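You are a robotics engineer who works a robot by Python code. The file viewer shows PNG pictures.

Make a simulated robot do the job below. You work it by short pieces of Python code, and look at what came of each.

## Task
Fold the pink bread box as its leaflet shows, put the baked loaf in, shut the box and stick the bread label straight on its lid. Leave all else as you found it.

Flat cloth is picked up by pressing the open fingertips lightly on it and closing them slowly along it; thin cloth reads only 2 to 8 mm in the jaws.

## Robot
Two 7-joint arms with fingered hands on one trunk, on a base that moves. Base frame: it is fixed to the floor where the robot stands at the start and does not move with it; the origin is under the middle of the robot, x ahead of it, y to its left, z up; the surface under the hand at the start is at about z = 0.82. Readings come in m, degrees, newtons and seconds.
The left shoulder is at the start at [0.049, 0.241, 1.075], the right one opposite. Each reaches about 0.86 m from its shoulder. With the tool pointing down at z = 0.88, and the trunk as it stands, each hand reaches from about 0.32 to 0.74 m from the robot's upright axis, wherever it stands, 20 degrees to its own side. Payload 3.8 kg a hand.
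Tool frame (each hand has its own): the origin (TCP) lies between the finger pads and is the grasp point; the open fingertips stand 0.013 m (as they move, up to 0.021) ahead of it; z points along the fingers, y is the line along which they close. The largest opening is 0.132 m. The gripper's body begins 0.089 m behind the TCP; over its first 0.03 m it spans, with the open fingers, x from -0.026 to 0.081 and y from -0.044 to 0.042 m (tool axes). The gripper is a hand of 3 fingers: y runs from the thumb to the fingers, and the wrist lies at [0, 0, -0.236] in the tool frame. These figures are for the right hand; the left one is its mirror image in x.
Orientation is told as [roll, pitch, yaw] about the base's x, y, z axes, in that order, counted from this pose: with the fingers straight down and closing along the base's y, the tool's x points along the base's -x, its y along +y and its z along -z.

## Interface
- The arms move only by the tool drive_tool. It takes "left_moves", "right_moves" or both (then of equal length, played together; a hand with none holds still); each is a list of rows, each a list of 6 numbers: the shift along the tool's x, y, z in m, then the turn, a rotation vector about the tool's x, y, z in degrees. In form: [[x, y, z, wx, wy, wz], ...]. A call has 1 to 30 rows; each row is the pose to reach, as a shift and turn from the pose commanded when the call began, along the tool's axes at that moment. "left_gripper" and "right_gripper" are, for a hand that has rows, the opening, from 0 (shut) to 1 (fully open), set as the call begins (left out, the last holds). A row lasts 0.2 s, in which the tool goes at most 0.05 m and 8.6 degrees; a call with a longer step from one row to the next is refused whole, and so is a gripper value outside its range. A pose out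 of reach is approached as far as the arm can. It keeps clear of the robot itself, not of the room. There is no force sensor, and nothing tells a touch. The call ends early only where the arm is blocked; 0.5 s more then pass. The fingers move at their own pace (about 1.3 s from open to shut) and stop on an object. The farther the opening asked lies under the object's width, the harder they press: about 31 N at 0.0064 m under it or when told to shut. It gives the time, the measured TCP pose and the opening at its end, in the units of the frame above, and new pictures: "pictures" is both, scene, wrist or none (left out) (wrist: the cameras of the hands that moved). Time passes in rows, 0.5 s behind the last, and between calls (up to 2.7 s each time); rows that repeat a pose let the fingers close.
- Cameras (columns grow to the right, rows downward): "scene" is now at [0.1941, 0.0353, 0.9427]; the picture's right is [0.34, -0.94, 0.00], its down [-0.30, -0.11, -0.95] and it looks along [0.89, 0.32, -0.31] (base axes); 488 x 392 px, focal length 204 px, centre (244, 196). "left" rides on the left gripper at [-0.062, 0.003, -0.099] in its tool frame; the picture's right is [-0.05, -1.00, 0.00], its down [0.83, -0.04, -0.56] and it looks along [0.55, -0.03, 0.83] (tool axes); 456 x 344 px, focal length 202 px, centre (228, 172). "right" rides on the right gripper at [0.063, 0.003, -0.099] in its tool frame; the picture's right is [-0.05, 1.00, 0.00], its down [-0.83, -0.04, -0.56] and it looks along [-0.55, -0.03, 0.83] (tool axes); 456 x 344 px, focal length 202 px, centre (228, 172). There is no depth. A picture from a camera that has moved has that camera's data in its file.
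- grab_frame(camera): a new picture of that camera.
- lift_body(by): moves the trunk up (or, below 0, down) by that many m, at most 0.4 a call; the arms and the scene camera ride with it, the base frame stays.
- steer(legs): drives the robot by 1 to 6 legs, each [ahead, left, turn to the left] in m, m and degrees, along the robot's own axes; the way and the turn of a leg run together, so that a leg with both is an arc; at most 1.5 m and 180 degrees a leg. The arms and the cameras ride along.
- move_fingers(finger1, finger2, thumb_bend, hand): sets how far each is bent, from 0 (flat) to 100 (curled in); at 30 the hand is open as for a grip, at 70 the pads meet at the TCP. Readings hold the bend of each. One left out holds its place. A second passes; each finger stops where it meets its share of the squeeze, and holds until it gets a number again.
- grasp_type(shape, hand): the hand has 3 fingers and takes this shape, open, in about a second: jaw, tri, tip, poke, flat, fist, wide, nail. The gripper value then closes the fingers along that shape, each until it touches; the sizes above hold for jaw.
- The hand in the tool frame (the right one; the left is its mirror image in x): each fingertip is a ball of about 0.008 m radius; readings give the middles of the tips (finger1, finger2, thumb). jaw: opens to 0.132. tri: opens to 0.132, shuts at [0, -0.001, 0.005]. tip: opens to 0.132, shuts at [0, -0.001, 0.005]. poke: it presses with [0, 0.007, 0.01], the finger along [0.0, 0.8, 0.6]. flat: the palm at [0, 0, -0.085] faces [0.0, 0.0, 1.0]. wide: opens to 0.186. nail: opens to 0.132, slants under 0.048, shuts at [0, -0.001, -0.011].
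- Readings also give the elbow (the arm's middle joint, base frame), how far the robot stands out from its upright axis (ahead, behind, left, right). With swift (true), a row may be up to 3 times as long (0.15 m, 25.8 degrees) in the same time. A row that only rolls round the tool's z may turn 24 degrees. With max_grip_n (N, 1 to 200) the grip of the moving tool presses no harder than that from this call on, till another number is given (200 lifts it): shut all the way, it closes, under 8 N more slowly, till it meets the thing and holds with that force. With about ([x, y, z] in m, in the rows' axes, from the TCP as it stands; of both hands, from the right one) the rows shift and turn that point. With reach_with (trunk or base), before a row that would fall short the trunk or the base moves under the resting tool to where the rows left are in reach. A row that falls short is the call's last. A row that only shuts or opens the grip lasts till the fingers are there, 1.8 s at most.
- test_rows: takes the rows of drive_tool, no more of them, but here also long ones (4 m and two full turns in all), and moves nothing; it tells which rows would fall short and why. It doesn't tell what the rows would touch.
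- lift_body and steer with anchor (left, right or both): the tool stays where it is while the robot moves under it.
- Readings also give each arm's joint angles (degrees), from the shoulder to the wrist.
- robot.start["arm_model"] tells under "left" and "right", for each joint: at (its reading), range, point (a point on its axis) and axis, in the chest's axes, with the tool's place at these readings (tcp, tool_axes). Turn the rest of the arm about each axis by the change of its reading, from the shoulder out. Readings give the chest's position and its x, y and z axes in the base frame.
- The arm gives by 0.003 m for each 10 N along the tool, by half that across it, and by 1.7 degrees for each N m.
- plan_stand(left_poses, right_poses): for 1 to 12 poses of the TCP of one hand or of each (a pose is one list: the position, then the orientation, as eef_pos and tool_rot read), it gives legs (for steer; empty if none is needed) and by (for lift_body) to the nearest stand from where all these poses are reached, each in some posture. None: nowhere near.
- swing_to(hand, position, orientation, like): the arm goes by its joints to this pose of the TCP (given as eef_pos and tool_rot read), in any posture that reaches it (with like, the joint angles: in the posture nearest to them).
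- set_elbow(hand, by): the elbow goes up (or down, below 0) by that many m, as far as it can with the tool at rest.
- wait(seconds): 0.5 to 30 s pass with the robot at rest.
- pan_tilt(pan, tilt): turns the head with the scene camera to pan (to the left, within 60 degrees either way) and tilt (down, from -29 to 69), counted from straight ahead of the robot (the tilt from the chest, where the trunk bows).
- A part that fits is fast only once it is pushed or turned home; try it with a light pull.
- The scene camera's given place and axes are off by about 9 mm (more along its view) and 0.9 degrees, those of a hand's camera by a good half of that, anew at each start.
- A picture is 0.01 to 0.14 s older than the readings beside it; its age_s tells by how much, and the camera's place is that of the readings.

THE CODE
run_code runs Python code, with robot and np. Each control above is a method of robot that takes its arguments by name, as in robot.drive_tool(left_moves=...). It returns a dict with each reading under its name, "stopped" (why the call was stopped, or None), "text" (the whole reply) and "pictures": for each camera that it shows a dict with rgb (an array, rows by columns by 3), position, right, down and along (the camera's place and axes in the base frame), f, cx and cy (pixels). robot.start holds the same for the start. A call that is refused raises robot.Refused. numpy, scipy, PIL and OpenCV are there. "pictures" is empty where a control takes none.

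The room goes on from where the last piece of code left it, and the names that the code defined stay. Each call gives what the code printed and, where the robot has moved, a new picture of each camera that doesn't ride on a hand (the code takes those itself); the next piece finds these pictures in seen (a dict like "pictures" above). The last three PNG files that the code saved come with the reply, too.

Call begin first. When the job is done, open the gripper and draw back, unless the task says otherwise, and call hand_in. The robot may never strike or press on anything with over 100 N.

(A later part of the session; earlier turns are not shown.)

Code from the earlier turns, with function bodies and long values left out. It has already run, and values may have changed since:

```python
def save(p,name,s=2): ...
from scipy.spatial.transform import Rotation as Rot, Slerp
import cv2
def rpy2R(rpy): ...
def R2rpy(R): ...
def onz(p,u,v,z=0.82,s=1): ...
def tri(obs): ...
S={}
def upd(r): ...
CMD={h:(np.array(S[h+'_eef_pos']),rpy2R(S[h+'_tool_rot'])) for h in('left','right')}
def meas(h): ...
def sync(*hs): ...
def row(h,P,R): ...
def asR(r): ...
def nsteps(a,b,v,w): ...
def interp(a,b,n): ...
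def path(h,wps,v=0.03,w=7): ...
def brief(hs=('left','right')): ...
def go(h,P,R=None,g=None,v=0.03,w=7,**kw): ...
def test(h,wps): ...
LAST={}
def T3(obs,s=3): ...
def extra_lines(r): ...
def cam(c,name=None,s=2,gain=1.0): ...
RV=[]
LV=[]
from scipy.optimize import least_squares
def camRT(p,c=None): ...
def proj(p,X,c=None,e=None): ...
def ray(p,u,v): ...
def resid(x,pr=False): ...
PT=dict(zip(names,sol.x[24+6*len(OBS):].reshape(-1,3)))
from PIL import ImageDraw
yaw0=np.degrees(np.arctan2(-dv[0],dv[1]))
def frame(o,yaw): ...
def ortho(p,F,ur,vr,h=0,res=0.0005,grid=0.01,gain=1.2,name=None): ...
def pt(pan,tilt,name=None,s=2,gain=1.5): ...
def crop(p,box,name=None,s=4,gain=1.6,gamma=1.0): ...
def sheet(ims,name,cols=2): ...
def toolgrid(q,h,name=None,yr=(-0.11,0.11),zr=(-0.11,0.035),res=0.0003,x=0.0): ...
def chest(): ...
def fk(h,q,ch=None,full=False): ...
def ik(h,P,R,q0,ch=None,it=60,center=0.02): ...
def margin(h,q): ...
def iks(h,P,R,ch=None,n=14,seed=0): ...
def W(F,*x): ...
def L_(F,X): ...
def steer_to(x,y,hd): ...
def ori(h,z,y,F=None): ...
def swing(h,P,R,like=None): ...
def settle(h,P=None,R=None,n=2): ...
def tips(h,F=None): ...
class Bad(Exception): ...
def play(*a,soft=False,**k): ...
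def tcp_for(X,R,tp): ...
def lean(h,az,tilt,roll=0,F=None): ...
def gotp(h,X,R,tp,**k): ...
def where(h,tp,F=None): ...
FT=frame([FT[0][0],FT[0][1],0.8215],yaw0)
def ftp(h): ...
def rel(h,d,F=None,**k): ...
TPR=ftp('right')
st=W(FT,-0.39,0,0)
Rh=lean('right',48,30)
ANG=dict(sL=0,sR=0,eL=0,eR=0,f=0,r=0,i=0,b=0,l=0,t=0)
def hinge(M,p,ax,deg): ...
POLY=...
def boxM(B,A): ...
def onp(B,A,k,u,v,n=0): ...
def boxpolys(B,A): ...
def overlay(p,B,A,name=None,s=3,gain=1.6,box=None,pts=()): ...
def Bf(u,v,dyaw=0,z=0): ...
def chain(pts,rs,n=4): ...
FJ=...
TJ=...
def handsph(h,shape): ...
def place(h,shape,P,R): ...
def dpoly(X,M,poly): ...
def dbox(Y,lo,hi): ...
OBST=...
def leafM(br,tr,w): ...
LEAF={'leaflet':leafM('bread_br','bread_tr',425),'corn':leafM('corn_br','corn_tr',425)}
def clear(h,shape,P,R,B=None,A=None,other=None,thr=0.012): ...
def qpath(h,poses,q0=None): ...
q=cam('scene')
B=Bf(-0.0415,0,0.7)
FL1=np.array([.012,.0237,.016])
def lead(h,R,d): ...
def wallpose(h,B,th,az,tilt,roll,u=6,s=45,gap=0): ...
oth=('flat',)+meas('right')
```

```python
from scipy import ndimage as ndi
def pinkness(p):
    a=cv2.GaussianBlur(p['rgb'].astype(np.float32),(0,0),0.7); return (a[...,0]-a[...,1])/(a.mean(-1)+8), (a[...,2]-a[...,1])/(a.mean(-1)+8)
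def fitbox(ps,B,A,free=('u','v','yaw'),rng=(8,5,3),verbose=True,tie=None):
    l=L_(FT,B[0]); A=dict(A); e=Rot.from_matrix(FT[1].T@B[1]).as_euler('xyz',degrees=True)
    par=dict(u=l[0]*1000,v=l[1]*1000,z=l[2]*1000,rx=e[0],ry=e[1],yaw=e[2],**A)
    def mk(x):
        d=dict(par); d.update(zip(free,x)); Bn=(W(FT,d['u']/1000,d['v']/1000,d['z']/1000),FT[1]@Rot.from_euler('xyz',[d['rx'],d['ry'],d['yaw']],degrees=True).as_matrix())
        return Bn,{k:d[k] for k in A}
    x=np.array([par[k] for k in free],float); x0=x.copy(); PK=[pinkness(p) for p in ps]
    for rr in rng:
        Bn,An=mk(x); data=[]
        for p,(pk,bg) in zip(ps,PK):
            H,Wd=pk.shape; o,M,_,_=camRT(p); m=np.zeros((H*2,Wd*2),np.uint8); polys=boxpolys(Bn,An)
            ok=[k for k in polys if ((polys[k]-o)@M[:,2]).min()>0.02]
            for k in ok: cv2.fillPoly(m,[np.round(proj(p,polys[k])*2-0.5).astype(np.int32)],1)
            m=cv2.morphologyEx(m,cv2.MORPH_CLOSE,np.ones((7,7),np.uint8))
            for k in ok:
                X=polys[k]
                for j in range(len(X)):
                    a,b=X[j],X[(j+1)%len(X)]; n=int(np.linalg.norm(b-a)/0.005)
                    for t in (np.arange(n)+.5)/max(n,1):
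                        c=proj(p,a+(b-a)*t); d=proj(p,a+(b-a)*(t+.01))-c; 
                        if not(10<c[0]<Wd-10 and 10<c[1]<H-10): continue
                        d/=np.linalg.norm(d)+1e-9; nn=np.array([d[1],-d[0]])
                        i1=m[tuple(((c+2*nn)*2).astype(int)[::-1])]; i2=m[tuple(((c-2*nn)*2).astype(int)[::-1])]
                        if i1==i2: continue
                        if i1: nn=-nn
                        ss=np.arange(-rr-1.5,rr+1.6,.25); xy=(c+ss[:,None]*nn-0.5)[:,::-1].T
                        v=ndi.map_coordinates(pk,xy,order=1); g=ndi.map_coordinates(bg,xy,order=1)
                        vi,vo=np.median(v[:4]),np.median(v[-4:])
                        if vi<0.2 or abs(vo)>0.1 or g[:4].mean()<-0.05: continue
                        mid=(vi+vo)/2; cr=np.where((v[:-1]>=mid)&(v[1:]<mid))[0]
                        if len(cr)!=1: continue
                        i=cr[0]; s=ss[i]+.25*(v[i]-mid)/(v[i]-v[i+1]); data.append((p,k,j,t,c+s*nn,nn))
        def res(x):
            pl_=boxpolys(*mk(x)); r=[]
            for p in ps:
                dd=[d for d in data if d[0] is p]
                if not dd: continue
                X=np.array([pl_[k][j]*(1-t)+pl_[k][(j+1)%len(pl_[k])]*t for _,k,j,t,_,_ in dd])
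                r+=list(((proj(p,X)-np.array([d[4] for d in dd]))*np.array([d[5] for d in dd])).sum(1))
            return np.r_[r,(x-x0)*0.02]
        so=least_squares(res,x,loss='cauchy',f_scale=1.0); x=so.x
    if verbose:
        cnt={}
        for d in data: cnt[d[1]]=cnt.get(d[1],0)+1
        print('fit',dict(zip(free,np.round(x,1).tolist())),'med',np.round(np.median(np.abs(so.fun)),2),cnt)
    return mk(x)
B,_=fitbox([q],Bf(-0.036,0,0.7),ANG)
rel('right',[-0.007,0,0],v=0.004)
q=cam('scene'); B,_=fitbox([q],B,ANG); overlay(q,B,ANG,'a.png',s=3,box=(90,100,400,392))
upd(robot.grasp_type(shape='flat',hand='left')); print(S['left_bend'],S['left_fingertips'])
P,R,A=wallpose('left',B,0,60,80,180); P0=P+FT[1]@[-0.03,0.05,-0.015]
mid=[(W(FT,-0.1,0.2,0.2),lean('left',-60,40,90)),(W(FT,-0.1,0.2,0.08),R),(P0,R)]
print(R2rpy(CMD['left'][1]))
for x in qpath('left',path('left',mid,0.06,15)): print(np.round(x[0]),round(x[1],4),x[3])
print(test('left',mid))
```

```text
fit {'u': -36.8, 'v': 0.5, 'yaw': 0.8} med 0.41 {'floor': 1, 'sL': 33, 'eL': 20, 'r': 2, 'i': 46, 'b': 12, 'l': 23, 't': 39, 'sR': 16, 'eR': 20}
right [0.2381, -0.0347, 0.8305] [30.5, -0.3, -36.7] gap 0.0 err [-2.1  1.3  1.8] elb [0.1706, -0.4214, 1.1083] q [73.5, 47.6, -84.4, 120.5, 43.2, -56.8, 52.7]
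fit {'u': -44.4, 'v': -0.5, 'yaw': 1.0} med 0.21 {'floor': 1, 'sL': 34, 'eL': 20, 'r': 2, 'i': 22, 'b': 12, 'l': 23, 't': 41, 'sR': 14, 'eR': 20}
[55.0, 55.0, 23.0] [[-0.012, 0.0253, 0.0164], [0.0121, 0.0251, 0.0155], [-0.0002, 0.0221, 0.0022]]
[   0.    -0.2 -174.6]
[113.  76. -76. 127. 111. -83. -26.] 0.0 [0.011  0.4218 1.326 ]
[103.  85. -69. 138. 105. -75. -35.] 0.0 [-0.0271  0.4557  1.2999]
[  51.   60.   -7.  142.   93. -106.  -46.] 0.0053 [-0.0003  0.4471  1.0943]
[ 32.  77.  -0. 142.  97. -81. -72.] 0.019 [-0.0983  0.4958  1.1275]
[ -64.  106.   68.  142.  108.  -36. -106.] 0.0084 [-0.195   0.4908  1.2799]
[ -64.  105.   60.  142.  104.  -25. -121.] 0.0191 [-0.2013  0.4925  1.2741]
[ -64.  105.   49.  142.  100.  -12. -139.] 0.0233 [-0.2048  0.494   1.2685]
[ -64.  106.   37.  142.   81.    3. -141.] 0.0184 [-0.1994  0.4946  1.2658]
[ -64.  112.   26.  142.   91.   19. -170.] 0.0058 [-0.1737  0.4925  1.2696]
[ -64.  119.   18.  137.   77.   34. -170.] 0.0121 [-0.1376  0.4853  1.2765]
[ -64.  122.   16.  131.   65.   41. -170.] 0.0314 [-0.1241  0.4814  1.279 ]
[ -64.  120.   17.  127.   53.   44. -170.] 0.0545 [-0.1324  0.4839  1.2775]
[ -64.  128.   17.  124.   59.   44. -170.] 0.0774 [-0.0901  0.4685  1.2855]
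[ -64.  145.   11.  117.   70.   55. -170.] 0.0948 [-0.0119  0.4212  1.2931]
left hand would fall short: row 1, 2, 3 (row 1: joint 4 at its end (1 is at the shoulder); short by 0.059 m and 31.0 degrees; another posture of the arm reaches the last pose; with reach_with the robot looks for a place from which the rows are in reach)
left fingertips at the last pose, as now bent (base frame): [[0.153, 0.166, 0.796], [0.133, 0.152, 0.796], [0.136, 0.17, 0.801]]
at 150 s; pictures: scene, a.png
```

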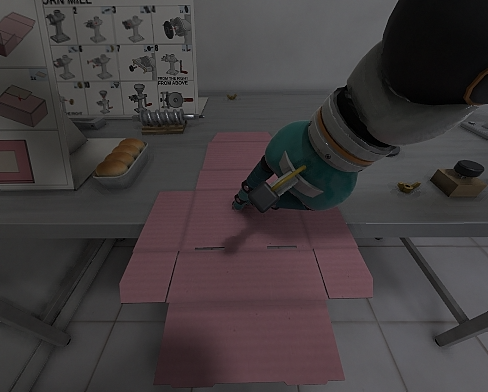

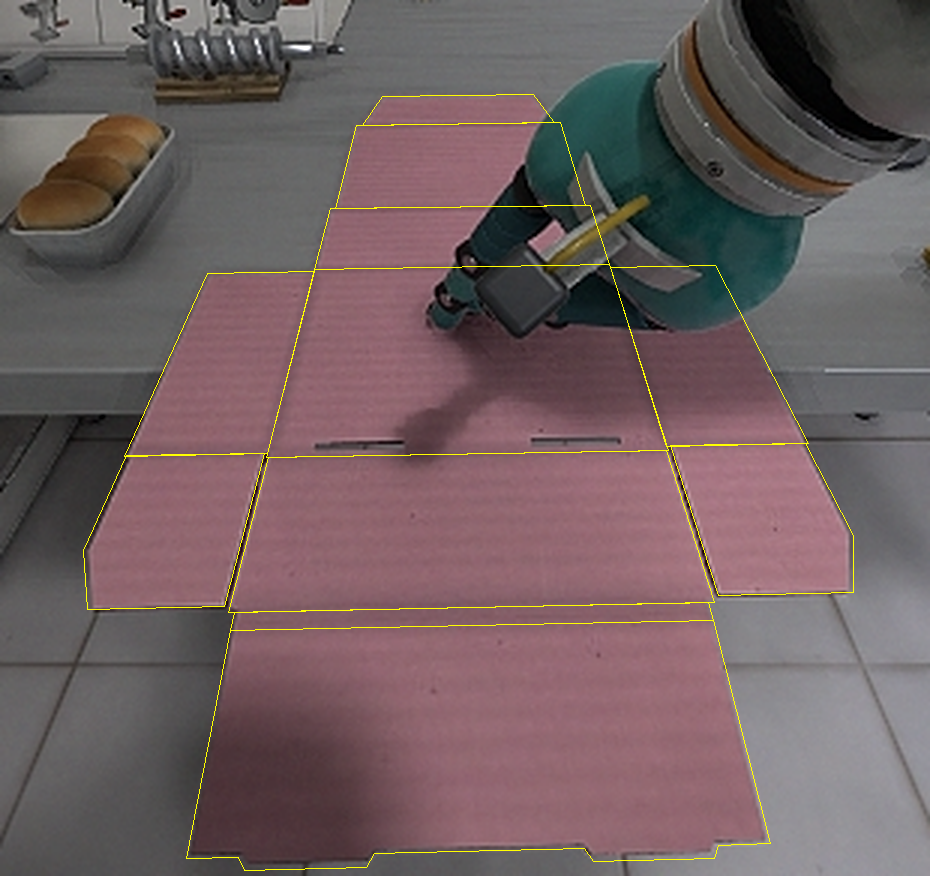

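```python
def check(h,poses,shape,B=None,A=None,other=None,thr=0.008,step=1,show=True):
    qs=qpath(h,poses); worst=max(x[1] for x in qs); mm=min(margin(h,x[0]) for x in qs)
    last=None
    for i,(P,R) in enumerate(poses):
        if i%step: continue
        c=clear(h,shape,P,R,B,A[i] if isinstance(A,list) else A,other[i] if isinstance(other,list) else other,thr)
        if c and show: print('  ',i,c)
    print(h,'n',len(poses),'ik err %.4f'%worst,'ang %.1f'%max(x[2] for x in qs),'margin %.0f'%mm,'end q',np.round(qs[-1][0]))
def testp(h,poses):
    k=max(1,int(np.ceil(len(poses)/28))); ps=poses[::k]+[poses[-1]]
    return test(h,ps).split('\n')[0]
oth=('flat',)+meas('right')
P,R,A=wallpose('left',B,0,60,80,180); P0=P+FT[1]@[-0.02,0.04,-0.015]
for rl in (90,-90):
    mid=[(W(FT,-0.03,0.17,0.09),lean('left',-90,0,0)),(W(FT,-0.04,0.17,0.06),lean('left',-70,45,0)),(W(FT,-0.05,0.18,0.06),lean('left',-60,70,rl)),(W(FT,-0.06,0.18,0.05),R),(P0,R)]
    pa=path('left',mid,0.03,7); check('left',pa,'flat',B,ANG,oth); print(testp('left',pa))
```

```text
left n 43 ik err 0.0383 ang 12.6 margin 2 end q [-12.  40.  -8. 109. -61.  44. -93.]
every row is in reach
left n 45 ik err 0.0000 ang 0.0 margin 13 end q [-12.  23.   5. 109. 103. -61.  95.]
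left hand would fall short: row 20, 21, 22, 23, 24 (row 20: joint 4, 6 at its end (1 is at the shoulder); short by 0.001 m and 144.0 degrees; another posture of the arm reaches the last pose; with reach_with the robot looks for a place from which the rows are in reach)
at 150 s; pictures: scene
```

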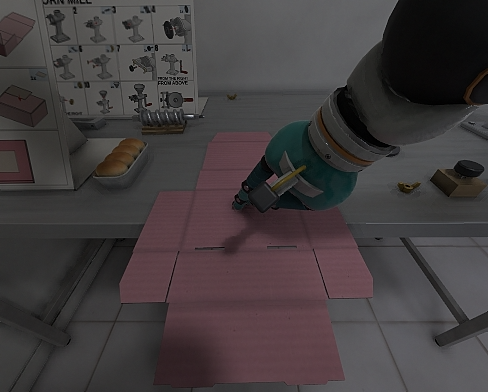

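```python
mid=[(W(FT,-0.03,0.17,0.09),lean('left',-90,0,0)),(W(FT,-0.04,0.17,0.06),lean('left',-70,45,0)),(W(FT,-0.05,0.18,0.06),lean('left',-60,70,90)),(W(FT,-0.06,0.18,0.05),R),(P0,R)]
play(L=path('left',mid,0.03,7)); settle('left'); brief()
print(S['left_fingertips'],tips('left',B)*1000,tips('right',B)*1000)
q=cam('scene'); overlay(q,B,ANG,'a.png',s=3,pts=tips('left'))
ql=cam('left','b.png',2)
```

```text
left [0.1484, 0.1583, 0.8212] [-80.3, 0.1, 35.6] gap 0.0 err [ 1.  -1.3 -1.9] elb [-0.2478, 0.4324, 0.9782] q [-6.9, 53.9, -22.3, 109.1, -36.2, 32.3, -110.5]
left [0.148, 0.1597, 0.8231] [-80.1, -0.1, 35.7] gap 0.0 err [ 0.6  0.1 -0. ] elb [-0.2496, 0.4367, 0.9812] q [-7.1, 54.4, -21.9, 109.5, -36.1, 32.3, -110.2]
right [0.2374, -0.0354, 0.8313] [30.5, -0.3, -36.7] gap 0.0 err [-2.8  0.6  2.6] elb [0.1703, -0.4198, 1.111] q [73.5, 47.7, -84.3, 120.6, 43.2, -56.9, 52.8]
[[-0.0119, 0.0261, 0.0169], [0.0123, 0.0258, 0.0166], [0.0007, 0.0244, 0.0014]] [[  8.5186 177.5258 -26.9961]
 [-12.7445 165.967  -26.6913]
 [ -9.7821 184.4787 -22.6786]] [[69.8736  7.7578  9.192 ]
 [87.7381 -8.139   8.557 ]
 [72.0039 -6.6776 18.8952]]
at 161 s; pictures: scene, a.png, b.png
```

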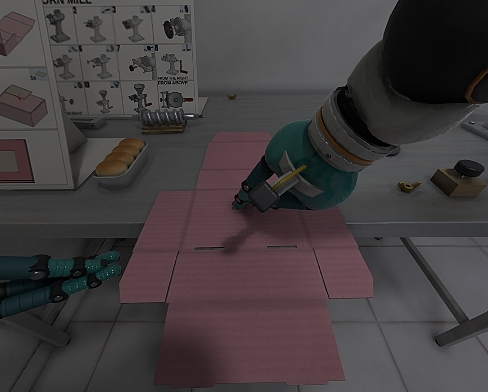

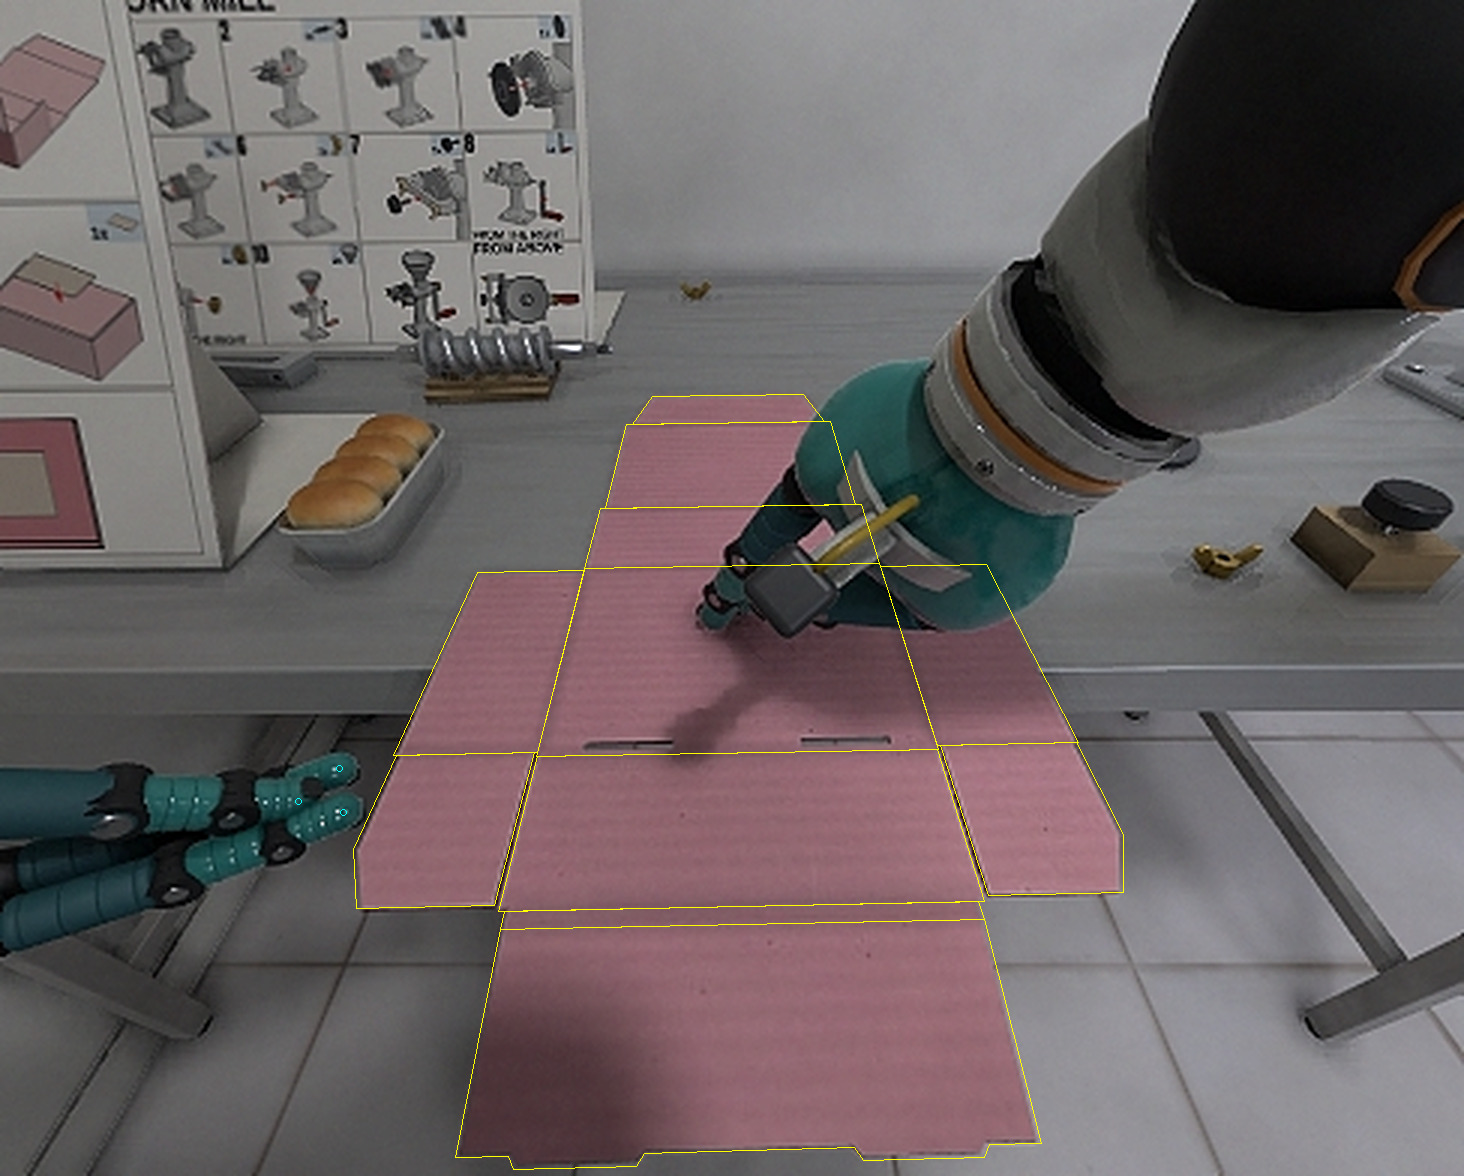

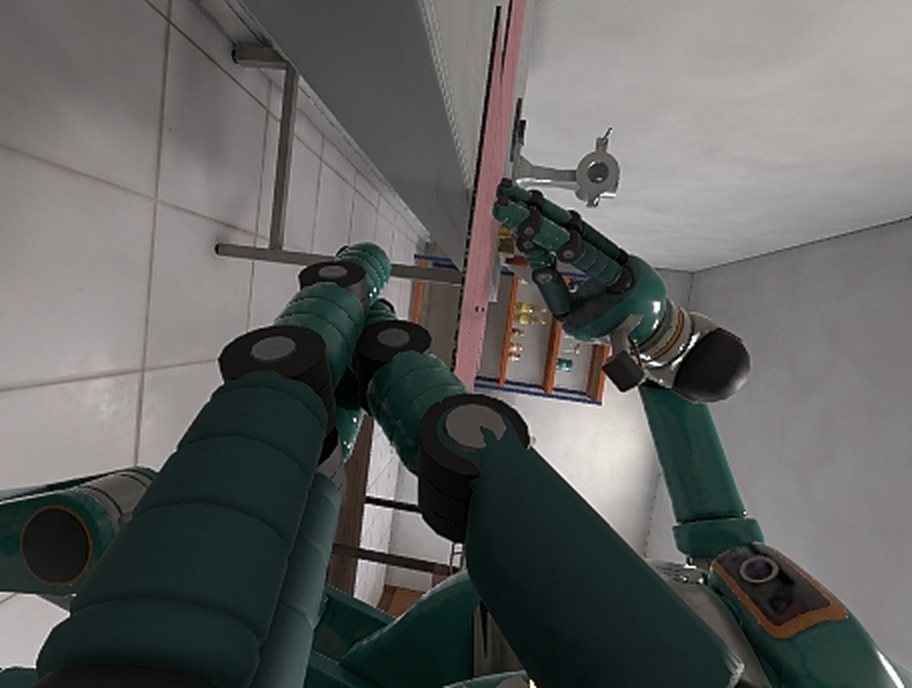

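```python
FL1=np.array([.012,.0255,.0165])
def arc(h,ths,az=60,tilt=80,roll=180,**k): 
    o=[wallpose(h,B,t,az,tilt,roll,**k) for t in ths]; return [(a,b) for a,b,c in o],[c for a,b,c in o]
P,R,A=wallpose('left',B,0,60,80,180,u=8,gap=0.012*1000)
go('left',P,R,v=0.012)
pa,As=arc('left',np.arange(-10,51,6),u=8)
check('left',pa,'flat',B,As,('flat',)+meas('right'),thr=0.002,step=3)
play(L=pa)
q=cam('scene'); A=dict(ANG,sL=50); Bn,A=fitbox([q],B,A,('u','v','yaw','sL','eL')); overlay(q,Bn,A,'a.png',s=4,box=(60,100,400,392),pts=tips('left'))
qr=cam('right','b.png',2)
```

```text
left [0.1742, 0.122, 0.8306] [-80.1, -0.1, 35.7] gap 0.0 err [ 1.1 -0.1  2.6] elb [-0.2173, 0.4327, 0.9726] q [-0.1, 53.4, -28.4, 111.3, -39.7, 24.9, -105.4]
   0 ['sL/thtip -5', 'eL/f2d -1']
   3 ['sL/f2tip -2']
   6 ['sL/f2tip -2']
   9 ['sL/f2tip -1']
left n 11 ik err 0.0000 ang 0.0 margin 24 end q [ -4.  49. -18. 120. -66.  28. -78.]
left [0.1739, 0.1145, 0.8805] [-80.1, -0.1, 35.7] gap 0.0 err [-0.2  1.1  2.7] elb [-0.2004, 0.4557, 1.0028] q [1.8, 60.5, -29.2, 120.5, -39.8, 17.7, -98.5]
fit {'u': -43.5, 'v': -1.4, 'yaw': 1.3, 'sL': 40.3, 'eL': 0.2} med 0.26 {'sL': 27, 'eL': 18, 'r': 2, 'i': 28, 'b': 12, 'l': 23, 't': 40, 'sR': 14, 'eR': 20}
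at 165 s; pictures: scene, a.png, b.png
```

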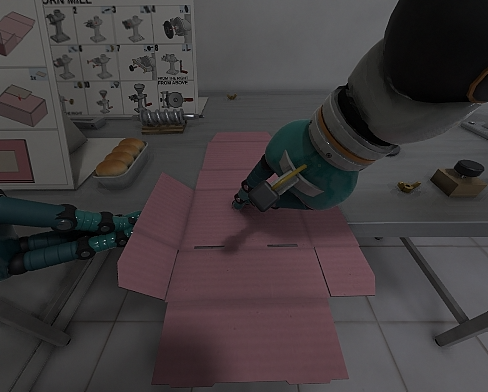

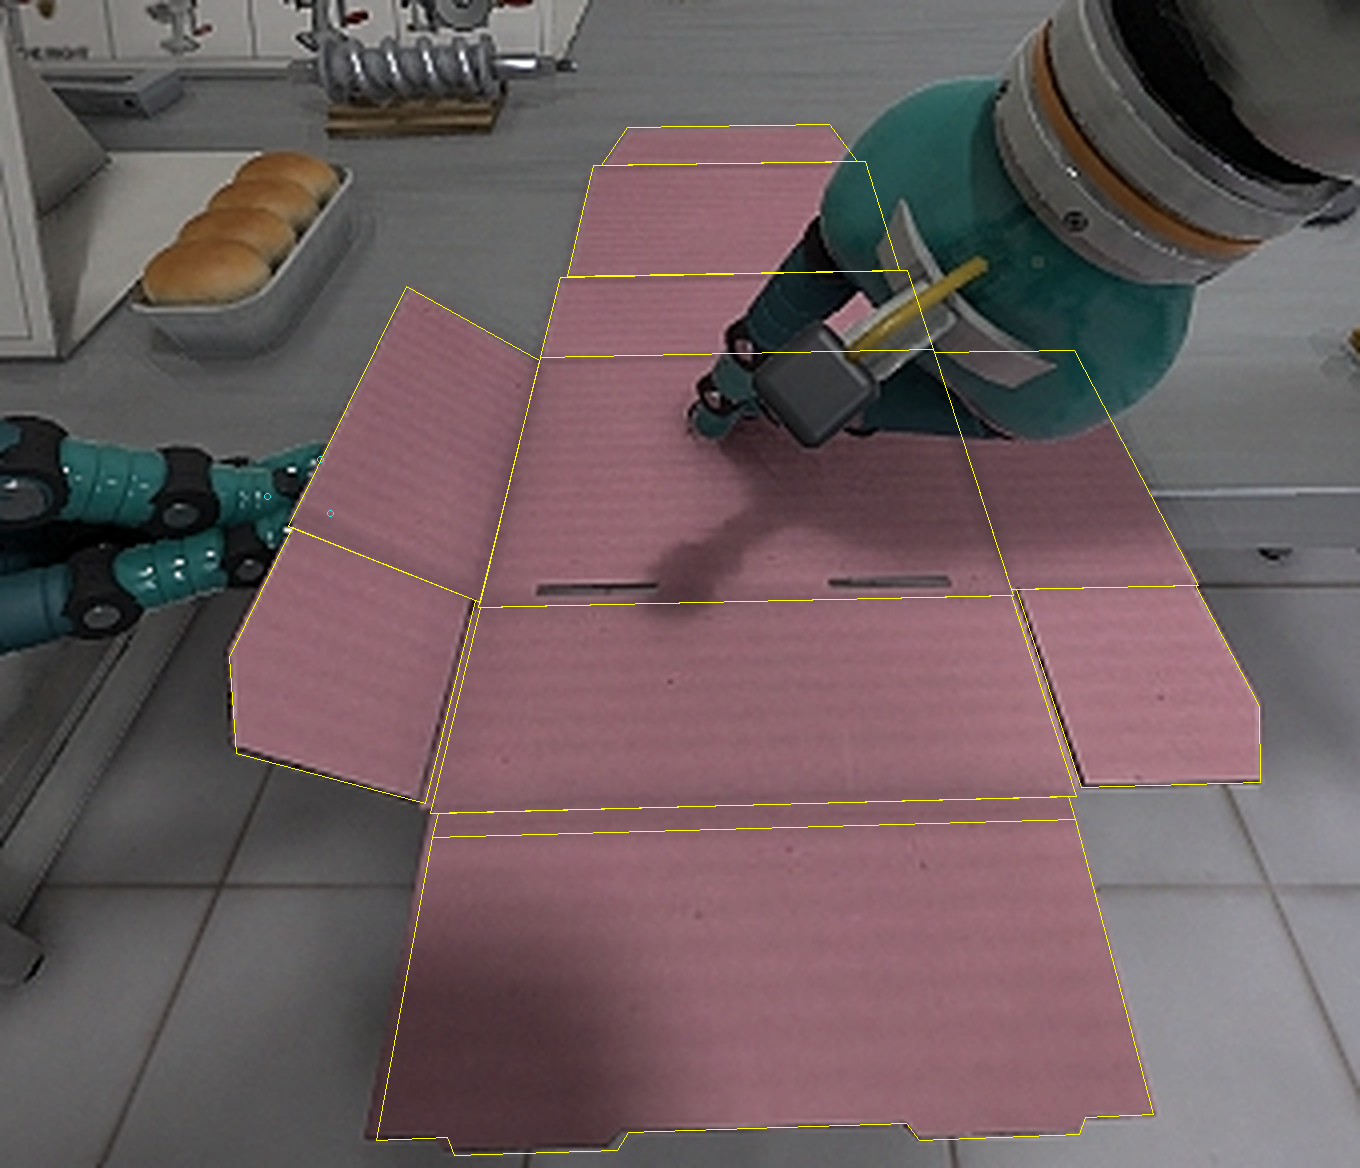

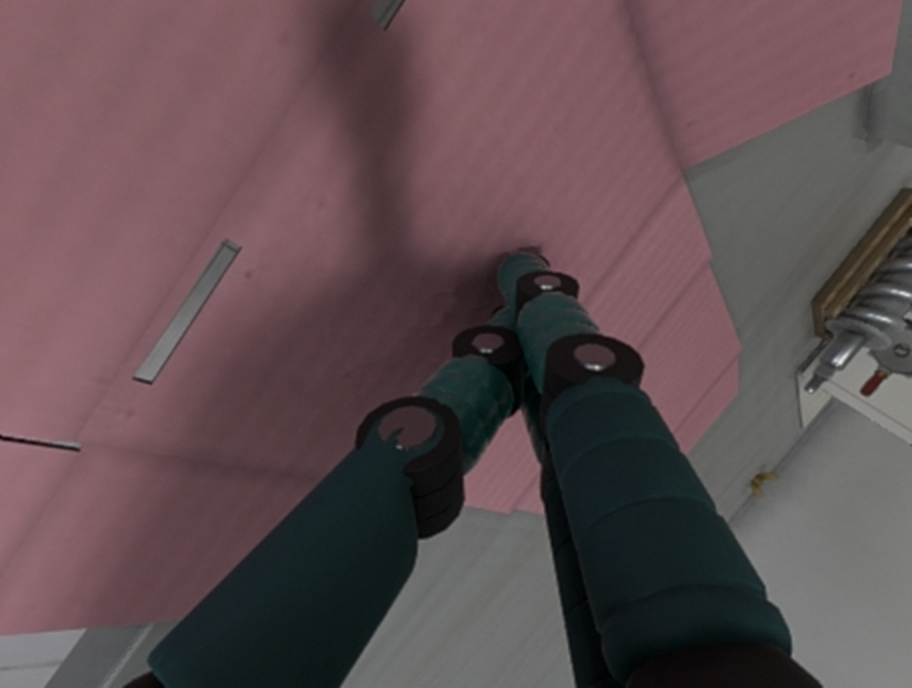

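```python
print(tips('left',B)*1000,S['left_bend'],tips('right',B)*1000,S['right_bend'])
Bn,A=fitbox([q,qr],Bn,A,('u','v','z','rx','ry','yaw','sL'))
pa,As=arc('left',np.arange(56,93,6),u=8)
play(L=pa)
print(tips('left',B)*1000,S['left_bend'],tips('right',B)*1000,S['right_bend'])
q=cam('scene'); qr=cam('right','b.png',2); A['sL']=85; Bn,A=fitbox([q,qr],B,A,('u','v','z','rx','ry','yaw','sL','eL')); overlay(q,Bn,A,'a.png',s=4,box=(60,100,400,392),pts=tips('left'))
```

```text
[[ 29.0572 129.6508  30.4039]
 [  7.8608 119.2083  29.9607]
 [ 10.7565 136.6037  34.7214]] [55.0, 54.0, 16.0] [[69.6536  7.1944  8.5639]
 [87.5459 -8.6694  7.8884]
 [71.8099 -7.2611 18.2313]] [55.0, 55.0, 16.0]
fit {'u': -43.8, 'v': -0.7, 'z': 1.1, 'rx': -0.3, 'ry': 0.3, 'yaw': 1.1, 'sL': 43.1} med 0.29 {'sL': 37, 'eL': 18, 'r': 2, 'i': 27, 'b': 33, 'l': 52, 't': 63, 'sR': 21, 'eR': 20}
left [0.1758, 0.0867, 0.8967] [-80.1, 0.0, 35.6] gap 0.0 err [-1.5  1.4  1.9] elb [-0.1787, 0.4674, 1.0093] q [7.8, 62.8, -36.1, 124.9, -41.8, 9.6, -94.3]
[[ 27.7004 101.7638  46.583 ]
 [  6.4852  91.3579  46.1811]
 [  9.6596 110.1733  52.0327]] [55.0, 54.0, 16.0] [[69.5522  8.5276  8.0129]
 [87.4712 -7.3059  7.3362]
 [71.7452 -5.9118 17.6961]] [55.0, 55.0, 16.0]
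fit {'u': -43.6, 'v': -2.8, 'z': -2.9, 'rx': -0.2, 'ry': -0.1, 'yaw': 1.6, 'sL': 85.4, 'eL': -0.9} med 0.38 {'sL': 33, 'eL': 18, 'r': 2, 'i': 25, 'b': 28, 'l': 52, 't': 64, 'sR': 21, 'eR': 20}
at 167 s; pictures: scene, b.png, a.png
```

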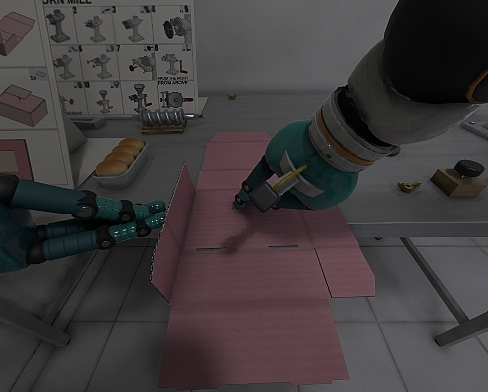

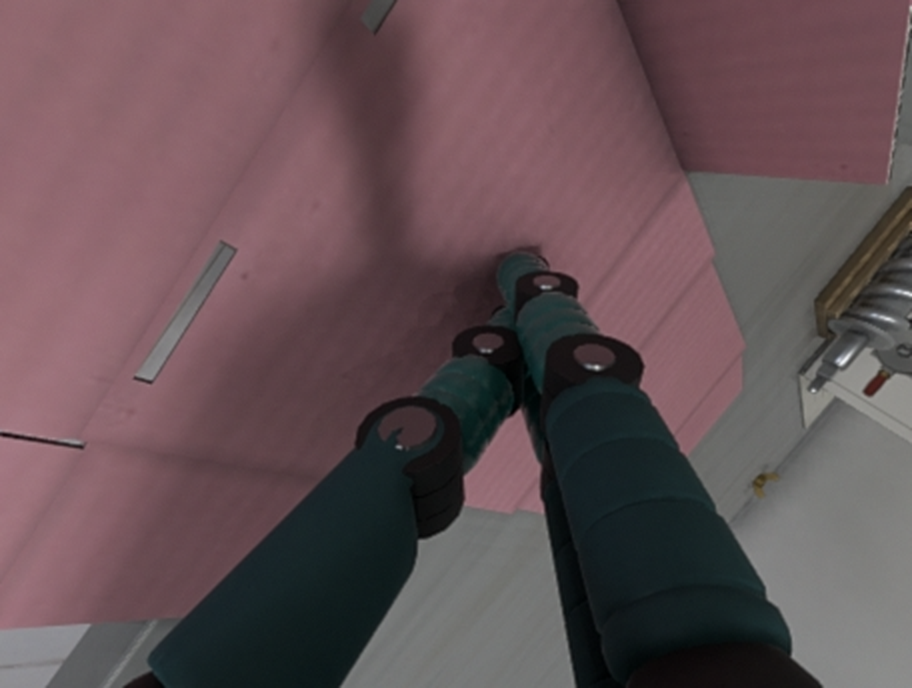

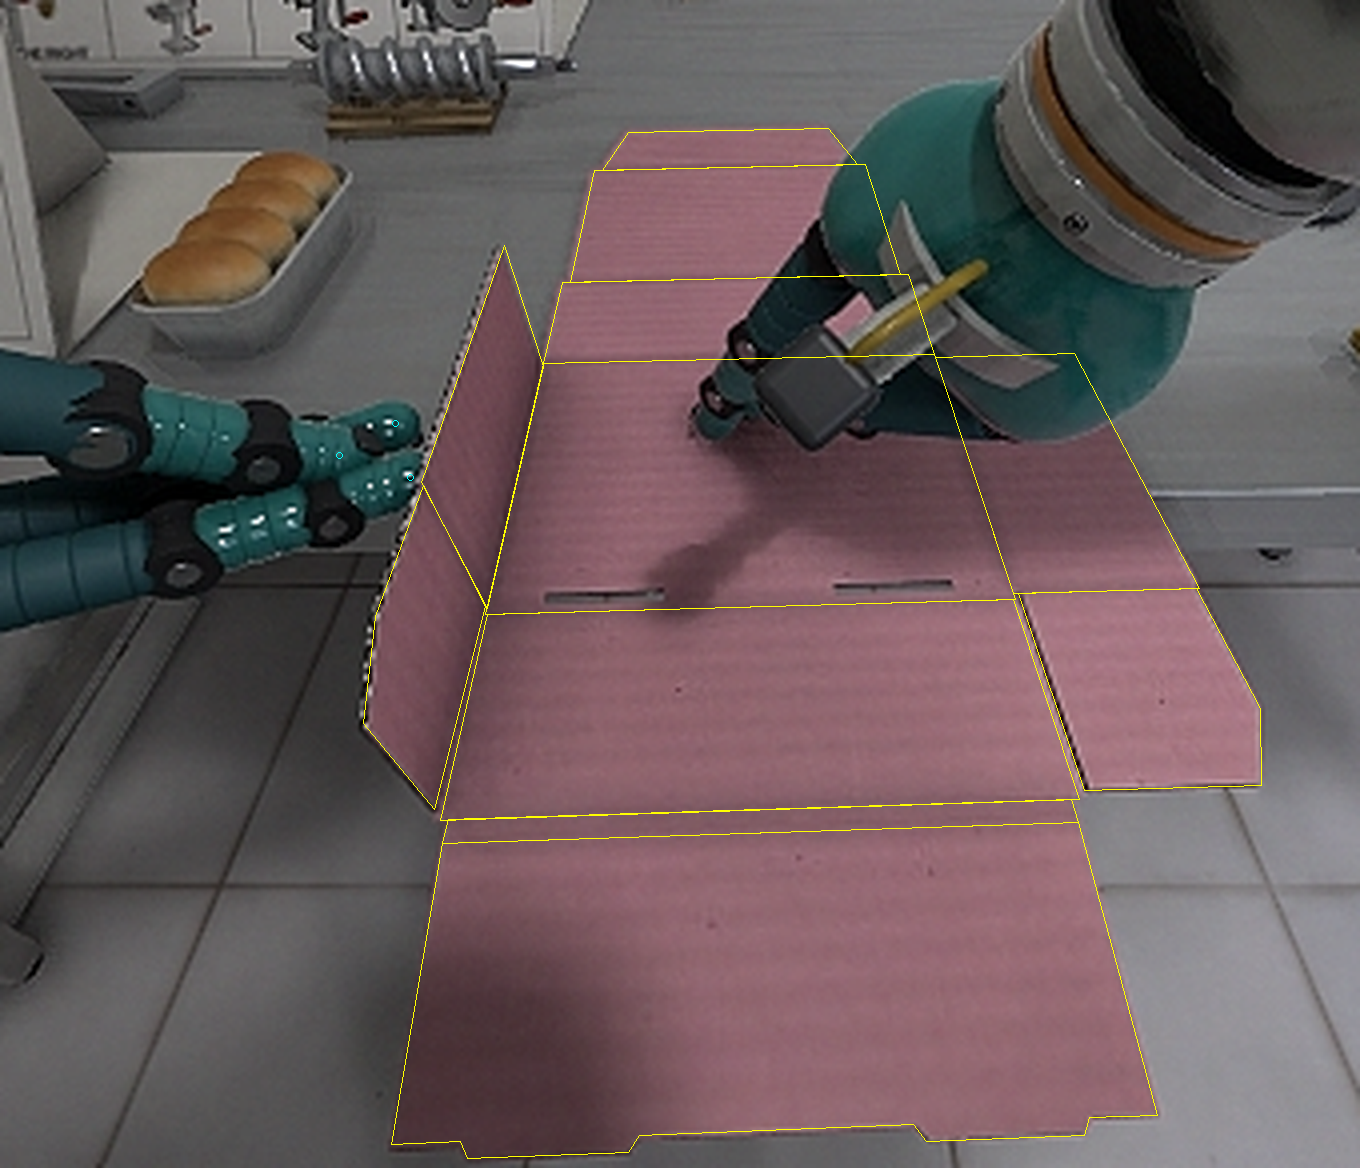

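```python
def look(A,free=('u','v','yaw'),cams=('scene',),name='a.png',box=(60,100,400,392),s=4,B0=None,**k):
    ps=[cam(c) for c in cams]; Bn,An=fitbox(ps,B0 or B,A,free,**k)
    if name: overlay(ps[0],Bn,An,name,s=s,box=box if cams[0]=='scene' else None,pts=list(tips('left'))+list(tips('right')))
    LAST['ps']=ps
    return Bn,An
B=Bf(-0.0436,-0.0015,1.6)
pa,As=arc('left',np.arange(98,123,6),u=10)
check('left',pa,'flat',B,As,('flat',)+meas('right'),thr=0.004,step=2)
play(L=pa)
B,A=look(dict(ANG,sL=117),('u','v','yaw','sL','eL'),name='a.png',rng=(10,6,3))
pa,As=arc('left',np.arange(116,55,-8),u=10)
play(L=pa)
B,A=look(dict(ANG,sL=90),('u','v','yaw','sL','eL'),name='b.png',rng=(12,8,5,3))
```

```text
0 ['sL/f2tip 0']
   2 ['sL/f2tip 1']
   4 ['sL/f2tip 1']
left n 5 ik err 0.0000 ang 0.0 margin 19 end q [ 11.  60. -40. 125. -65.   7. -72.]
left [0.1815, 0.0627, 0.8953] [-80.2, 0.1, 35.6] gap 0.0 err [-0.8  1.6  2.6] elb [-0.1553, 0.4605, 1.0075] q [13.4, 61.9, -43.0, 125.4, -43.3, 4.3, -92.9]
fit {'u': -44.6, 'v': -2.5, 'yaw': 1.8, 'sL': 109.4, 'eL': -0.2} med 0.26 {'floor': 17, 'sL': 55, 'eL': 39, 'f': 11, 'r': 2, 'i': 21, 'b': 11, 'l': 23, 't': 42, 'sR': 14, 'eR': 20}
left [0.1746, 0.1072, 0.885] [-80.2, 0.1, 35.6] gap 0.0 err [-0.6  1.1  1.3] elb [-0.1997, 0.458, 1.0025] q [2.8, 60.9, -30.4, 121.8, -41.3, 15.9, -96.5]
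fit {'u': -45.0, 'v': -2.1, 'yaw': 1.9, 'sL': 78.9, 'eL': -0.3} med 0.18 {'sL': 27, 'eL': 17, 'r': 2, 'i': 21, 'b': 9, 'l': 23, 't': 42, 'sR': 14, 'eR': 20}
at 170 s; pictures: scene, a.png, b.png
```

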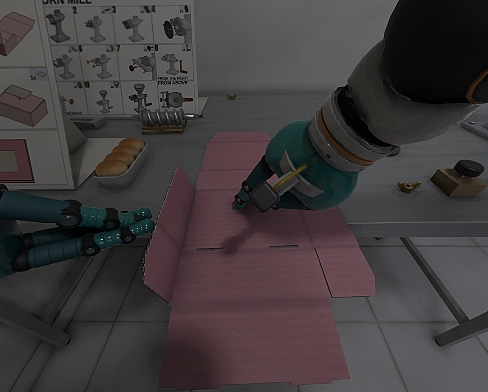

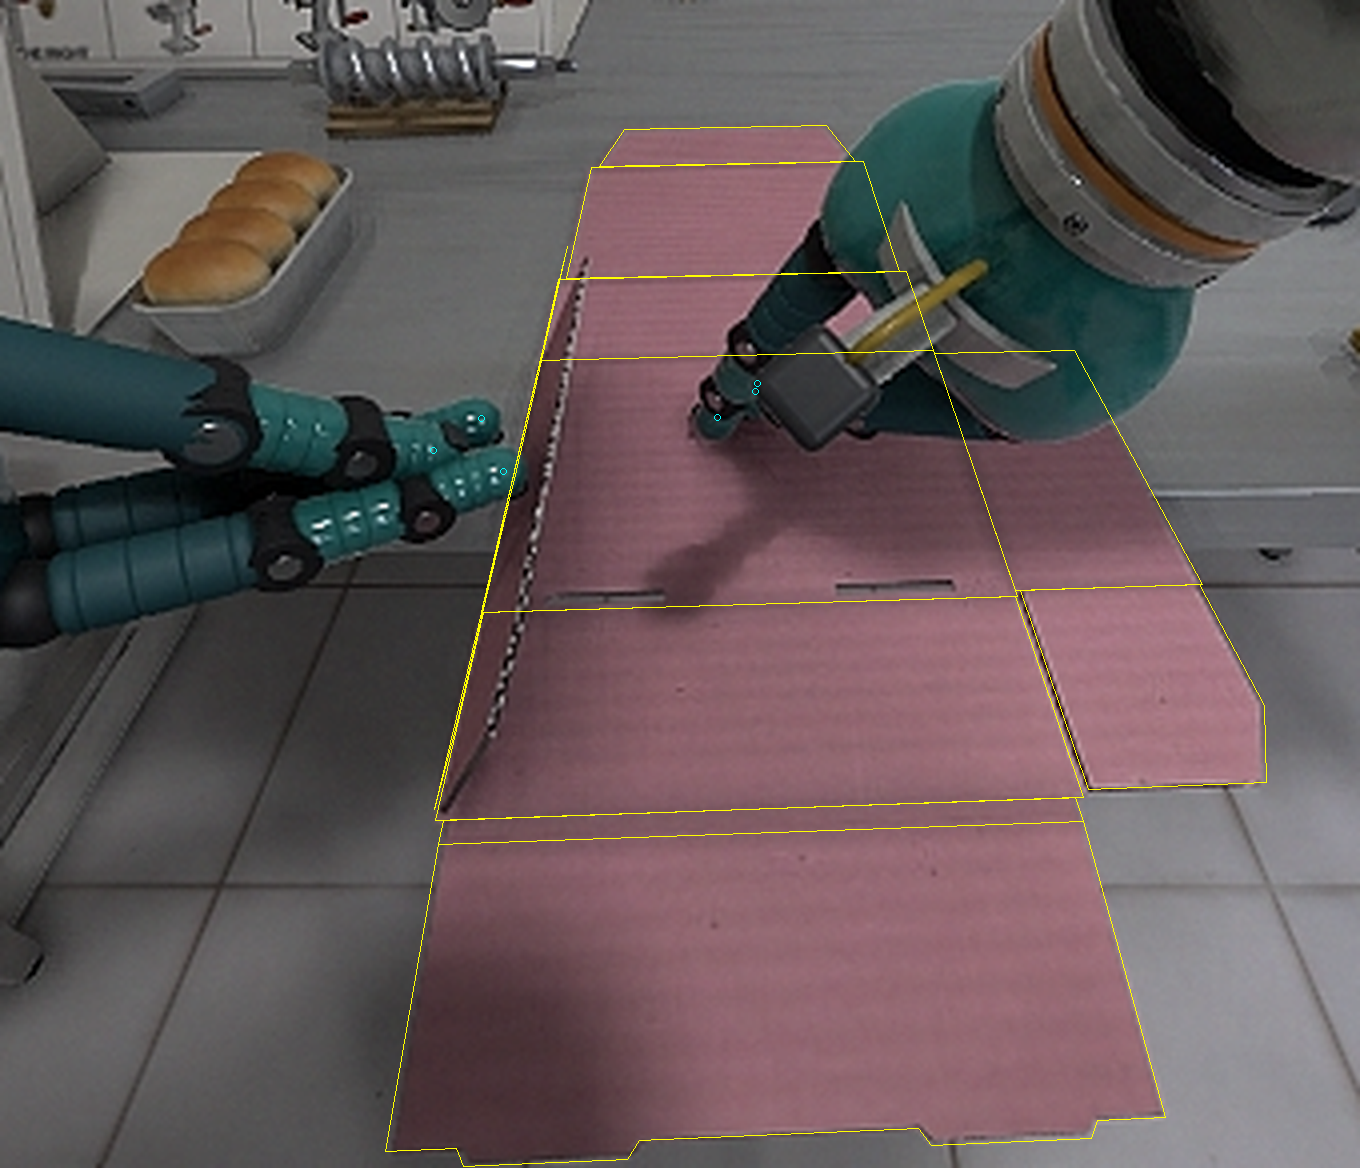

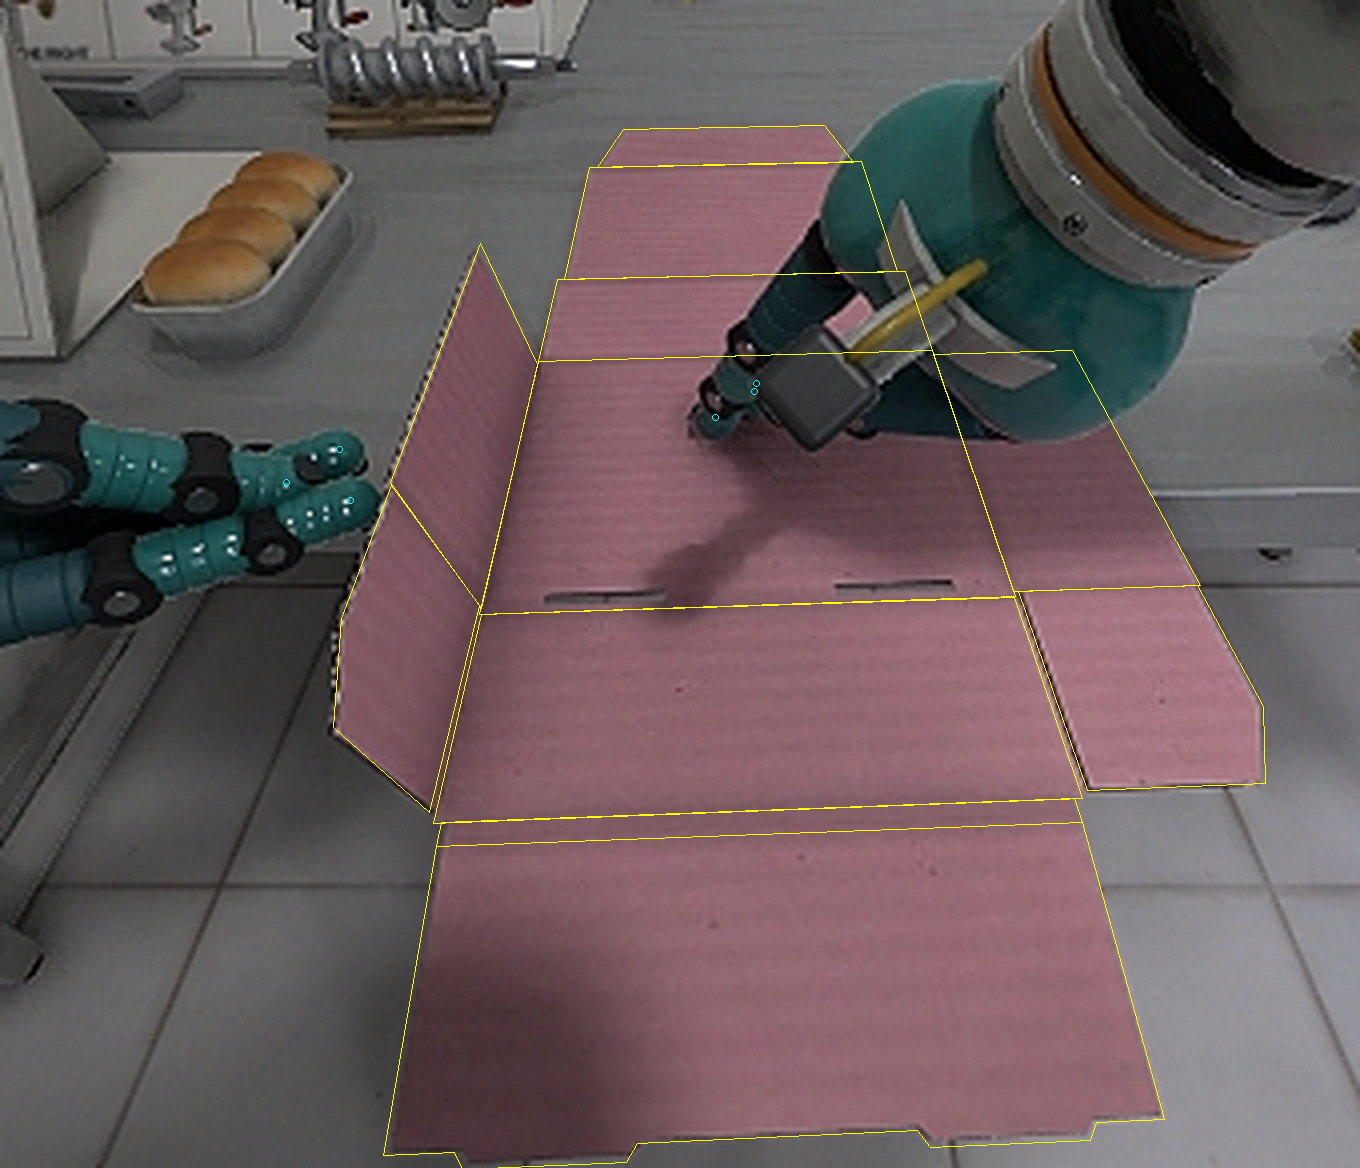

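```python
upd(robot.wait(seconds=3)); B,A=look(A,('u','v','yaw','sL'),name=None)
pa,As=arc('left',list(np.arange(74,137,7))+[137,137],u=10,s=43)
check('left',pa,'flat',B,As,('flat',)+meas('right'),thr=0.006,step=3)
play(L=pa)
q=cam('scene'); overlay(q,B,dict(ANG,sL=132),'a.png',s=4,box=(60,100,400,392))
pa,As=arc('left',np.arange(129,64,-8),u=10,s=43)
play(L=pa)
B,A=look(dict(ANG,sL=90),('u','v','yaw','sL','eL'),name='b.png',rng=(12,8,5,3))
```

```text
fit {'u': -45.1, 'v': -2.1, 'yaw': 1.9, 'sL': 79.0} med 0.17 {'sL': 28, 'eL': 17, 'r': 2, 'i': 21, 'b': 9, 'l': 23, 't': 42, 'sR': 14, 'eR': 20}
   0 ['sL/f2tip -0']
   3 ['sL/f2tip 0']
   6 ['sL/f2tip 1']
   9 ['sL/f2tip 1']
left n 11 ik err 0.0000 ang 0.0 margin 19 end q [ 12.  58. -43. 125. -69.   5. -69.]
left [0.182, 0.0525, 0.8871] [-80.2, 0.1, 35.6] gap 0.0 err [0.3 1.2 1.3] elb [-0.1518, 0.4558, 1.0001] q [14.6, 60.5, -45.1, 124.6, -45.1, 3.2, -92.2]
left [0.1747, 0.1036, 0.885] [-80.2, 0.1, 35.6] gap 0.0 err [-0.3  1.   0.6] elb [-0.1979, 0.4592, 1.004] q [3.4, 60.6, -30.8, 121.9, -42.5, 15.5, -95.3]
fit {'u': -44.8, 'v': -2.2, 'yaw': 2.0, 'sL': 89.4, 'eL': 0.1} med 0.21 {'sL': 25, 'eL': 21, 'f': 1, 'r': 2, 'i': 21, 'b': 7, 'l': 23, 't': 42, 'sR': 14, 'eR': 20}
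at 178 s; pictures: scene, a.png, b.png
```

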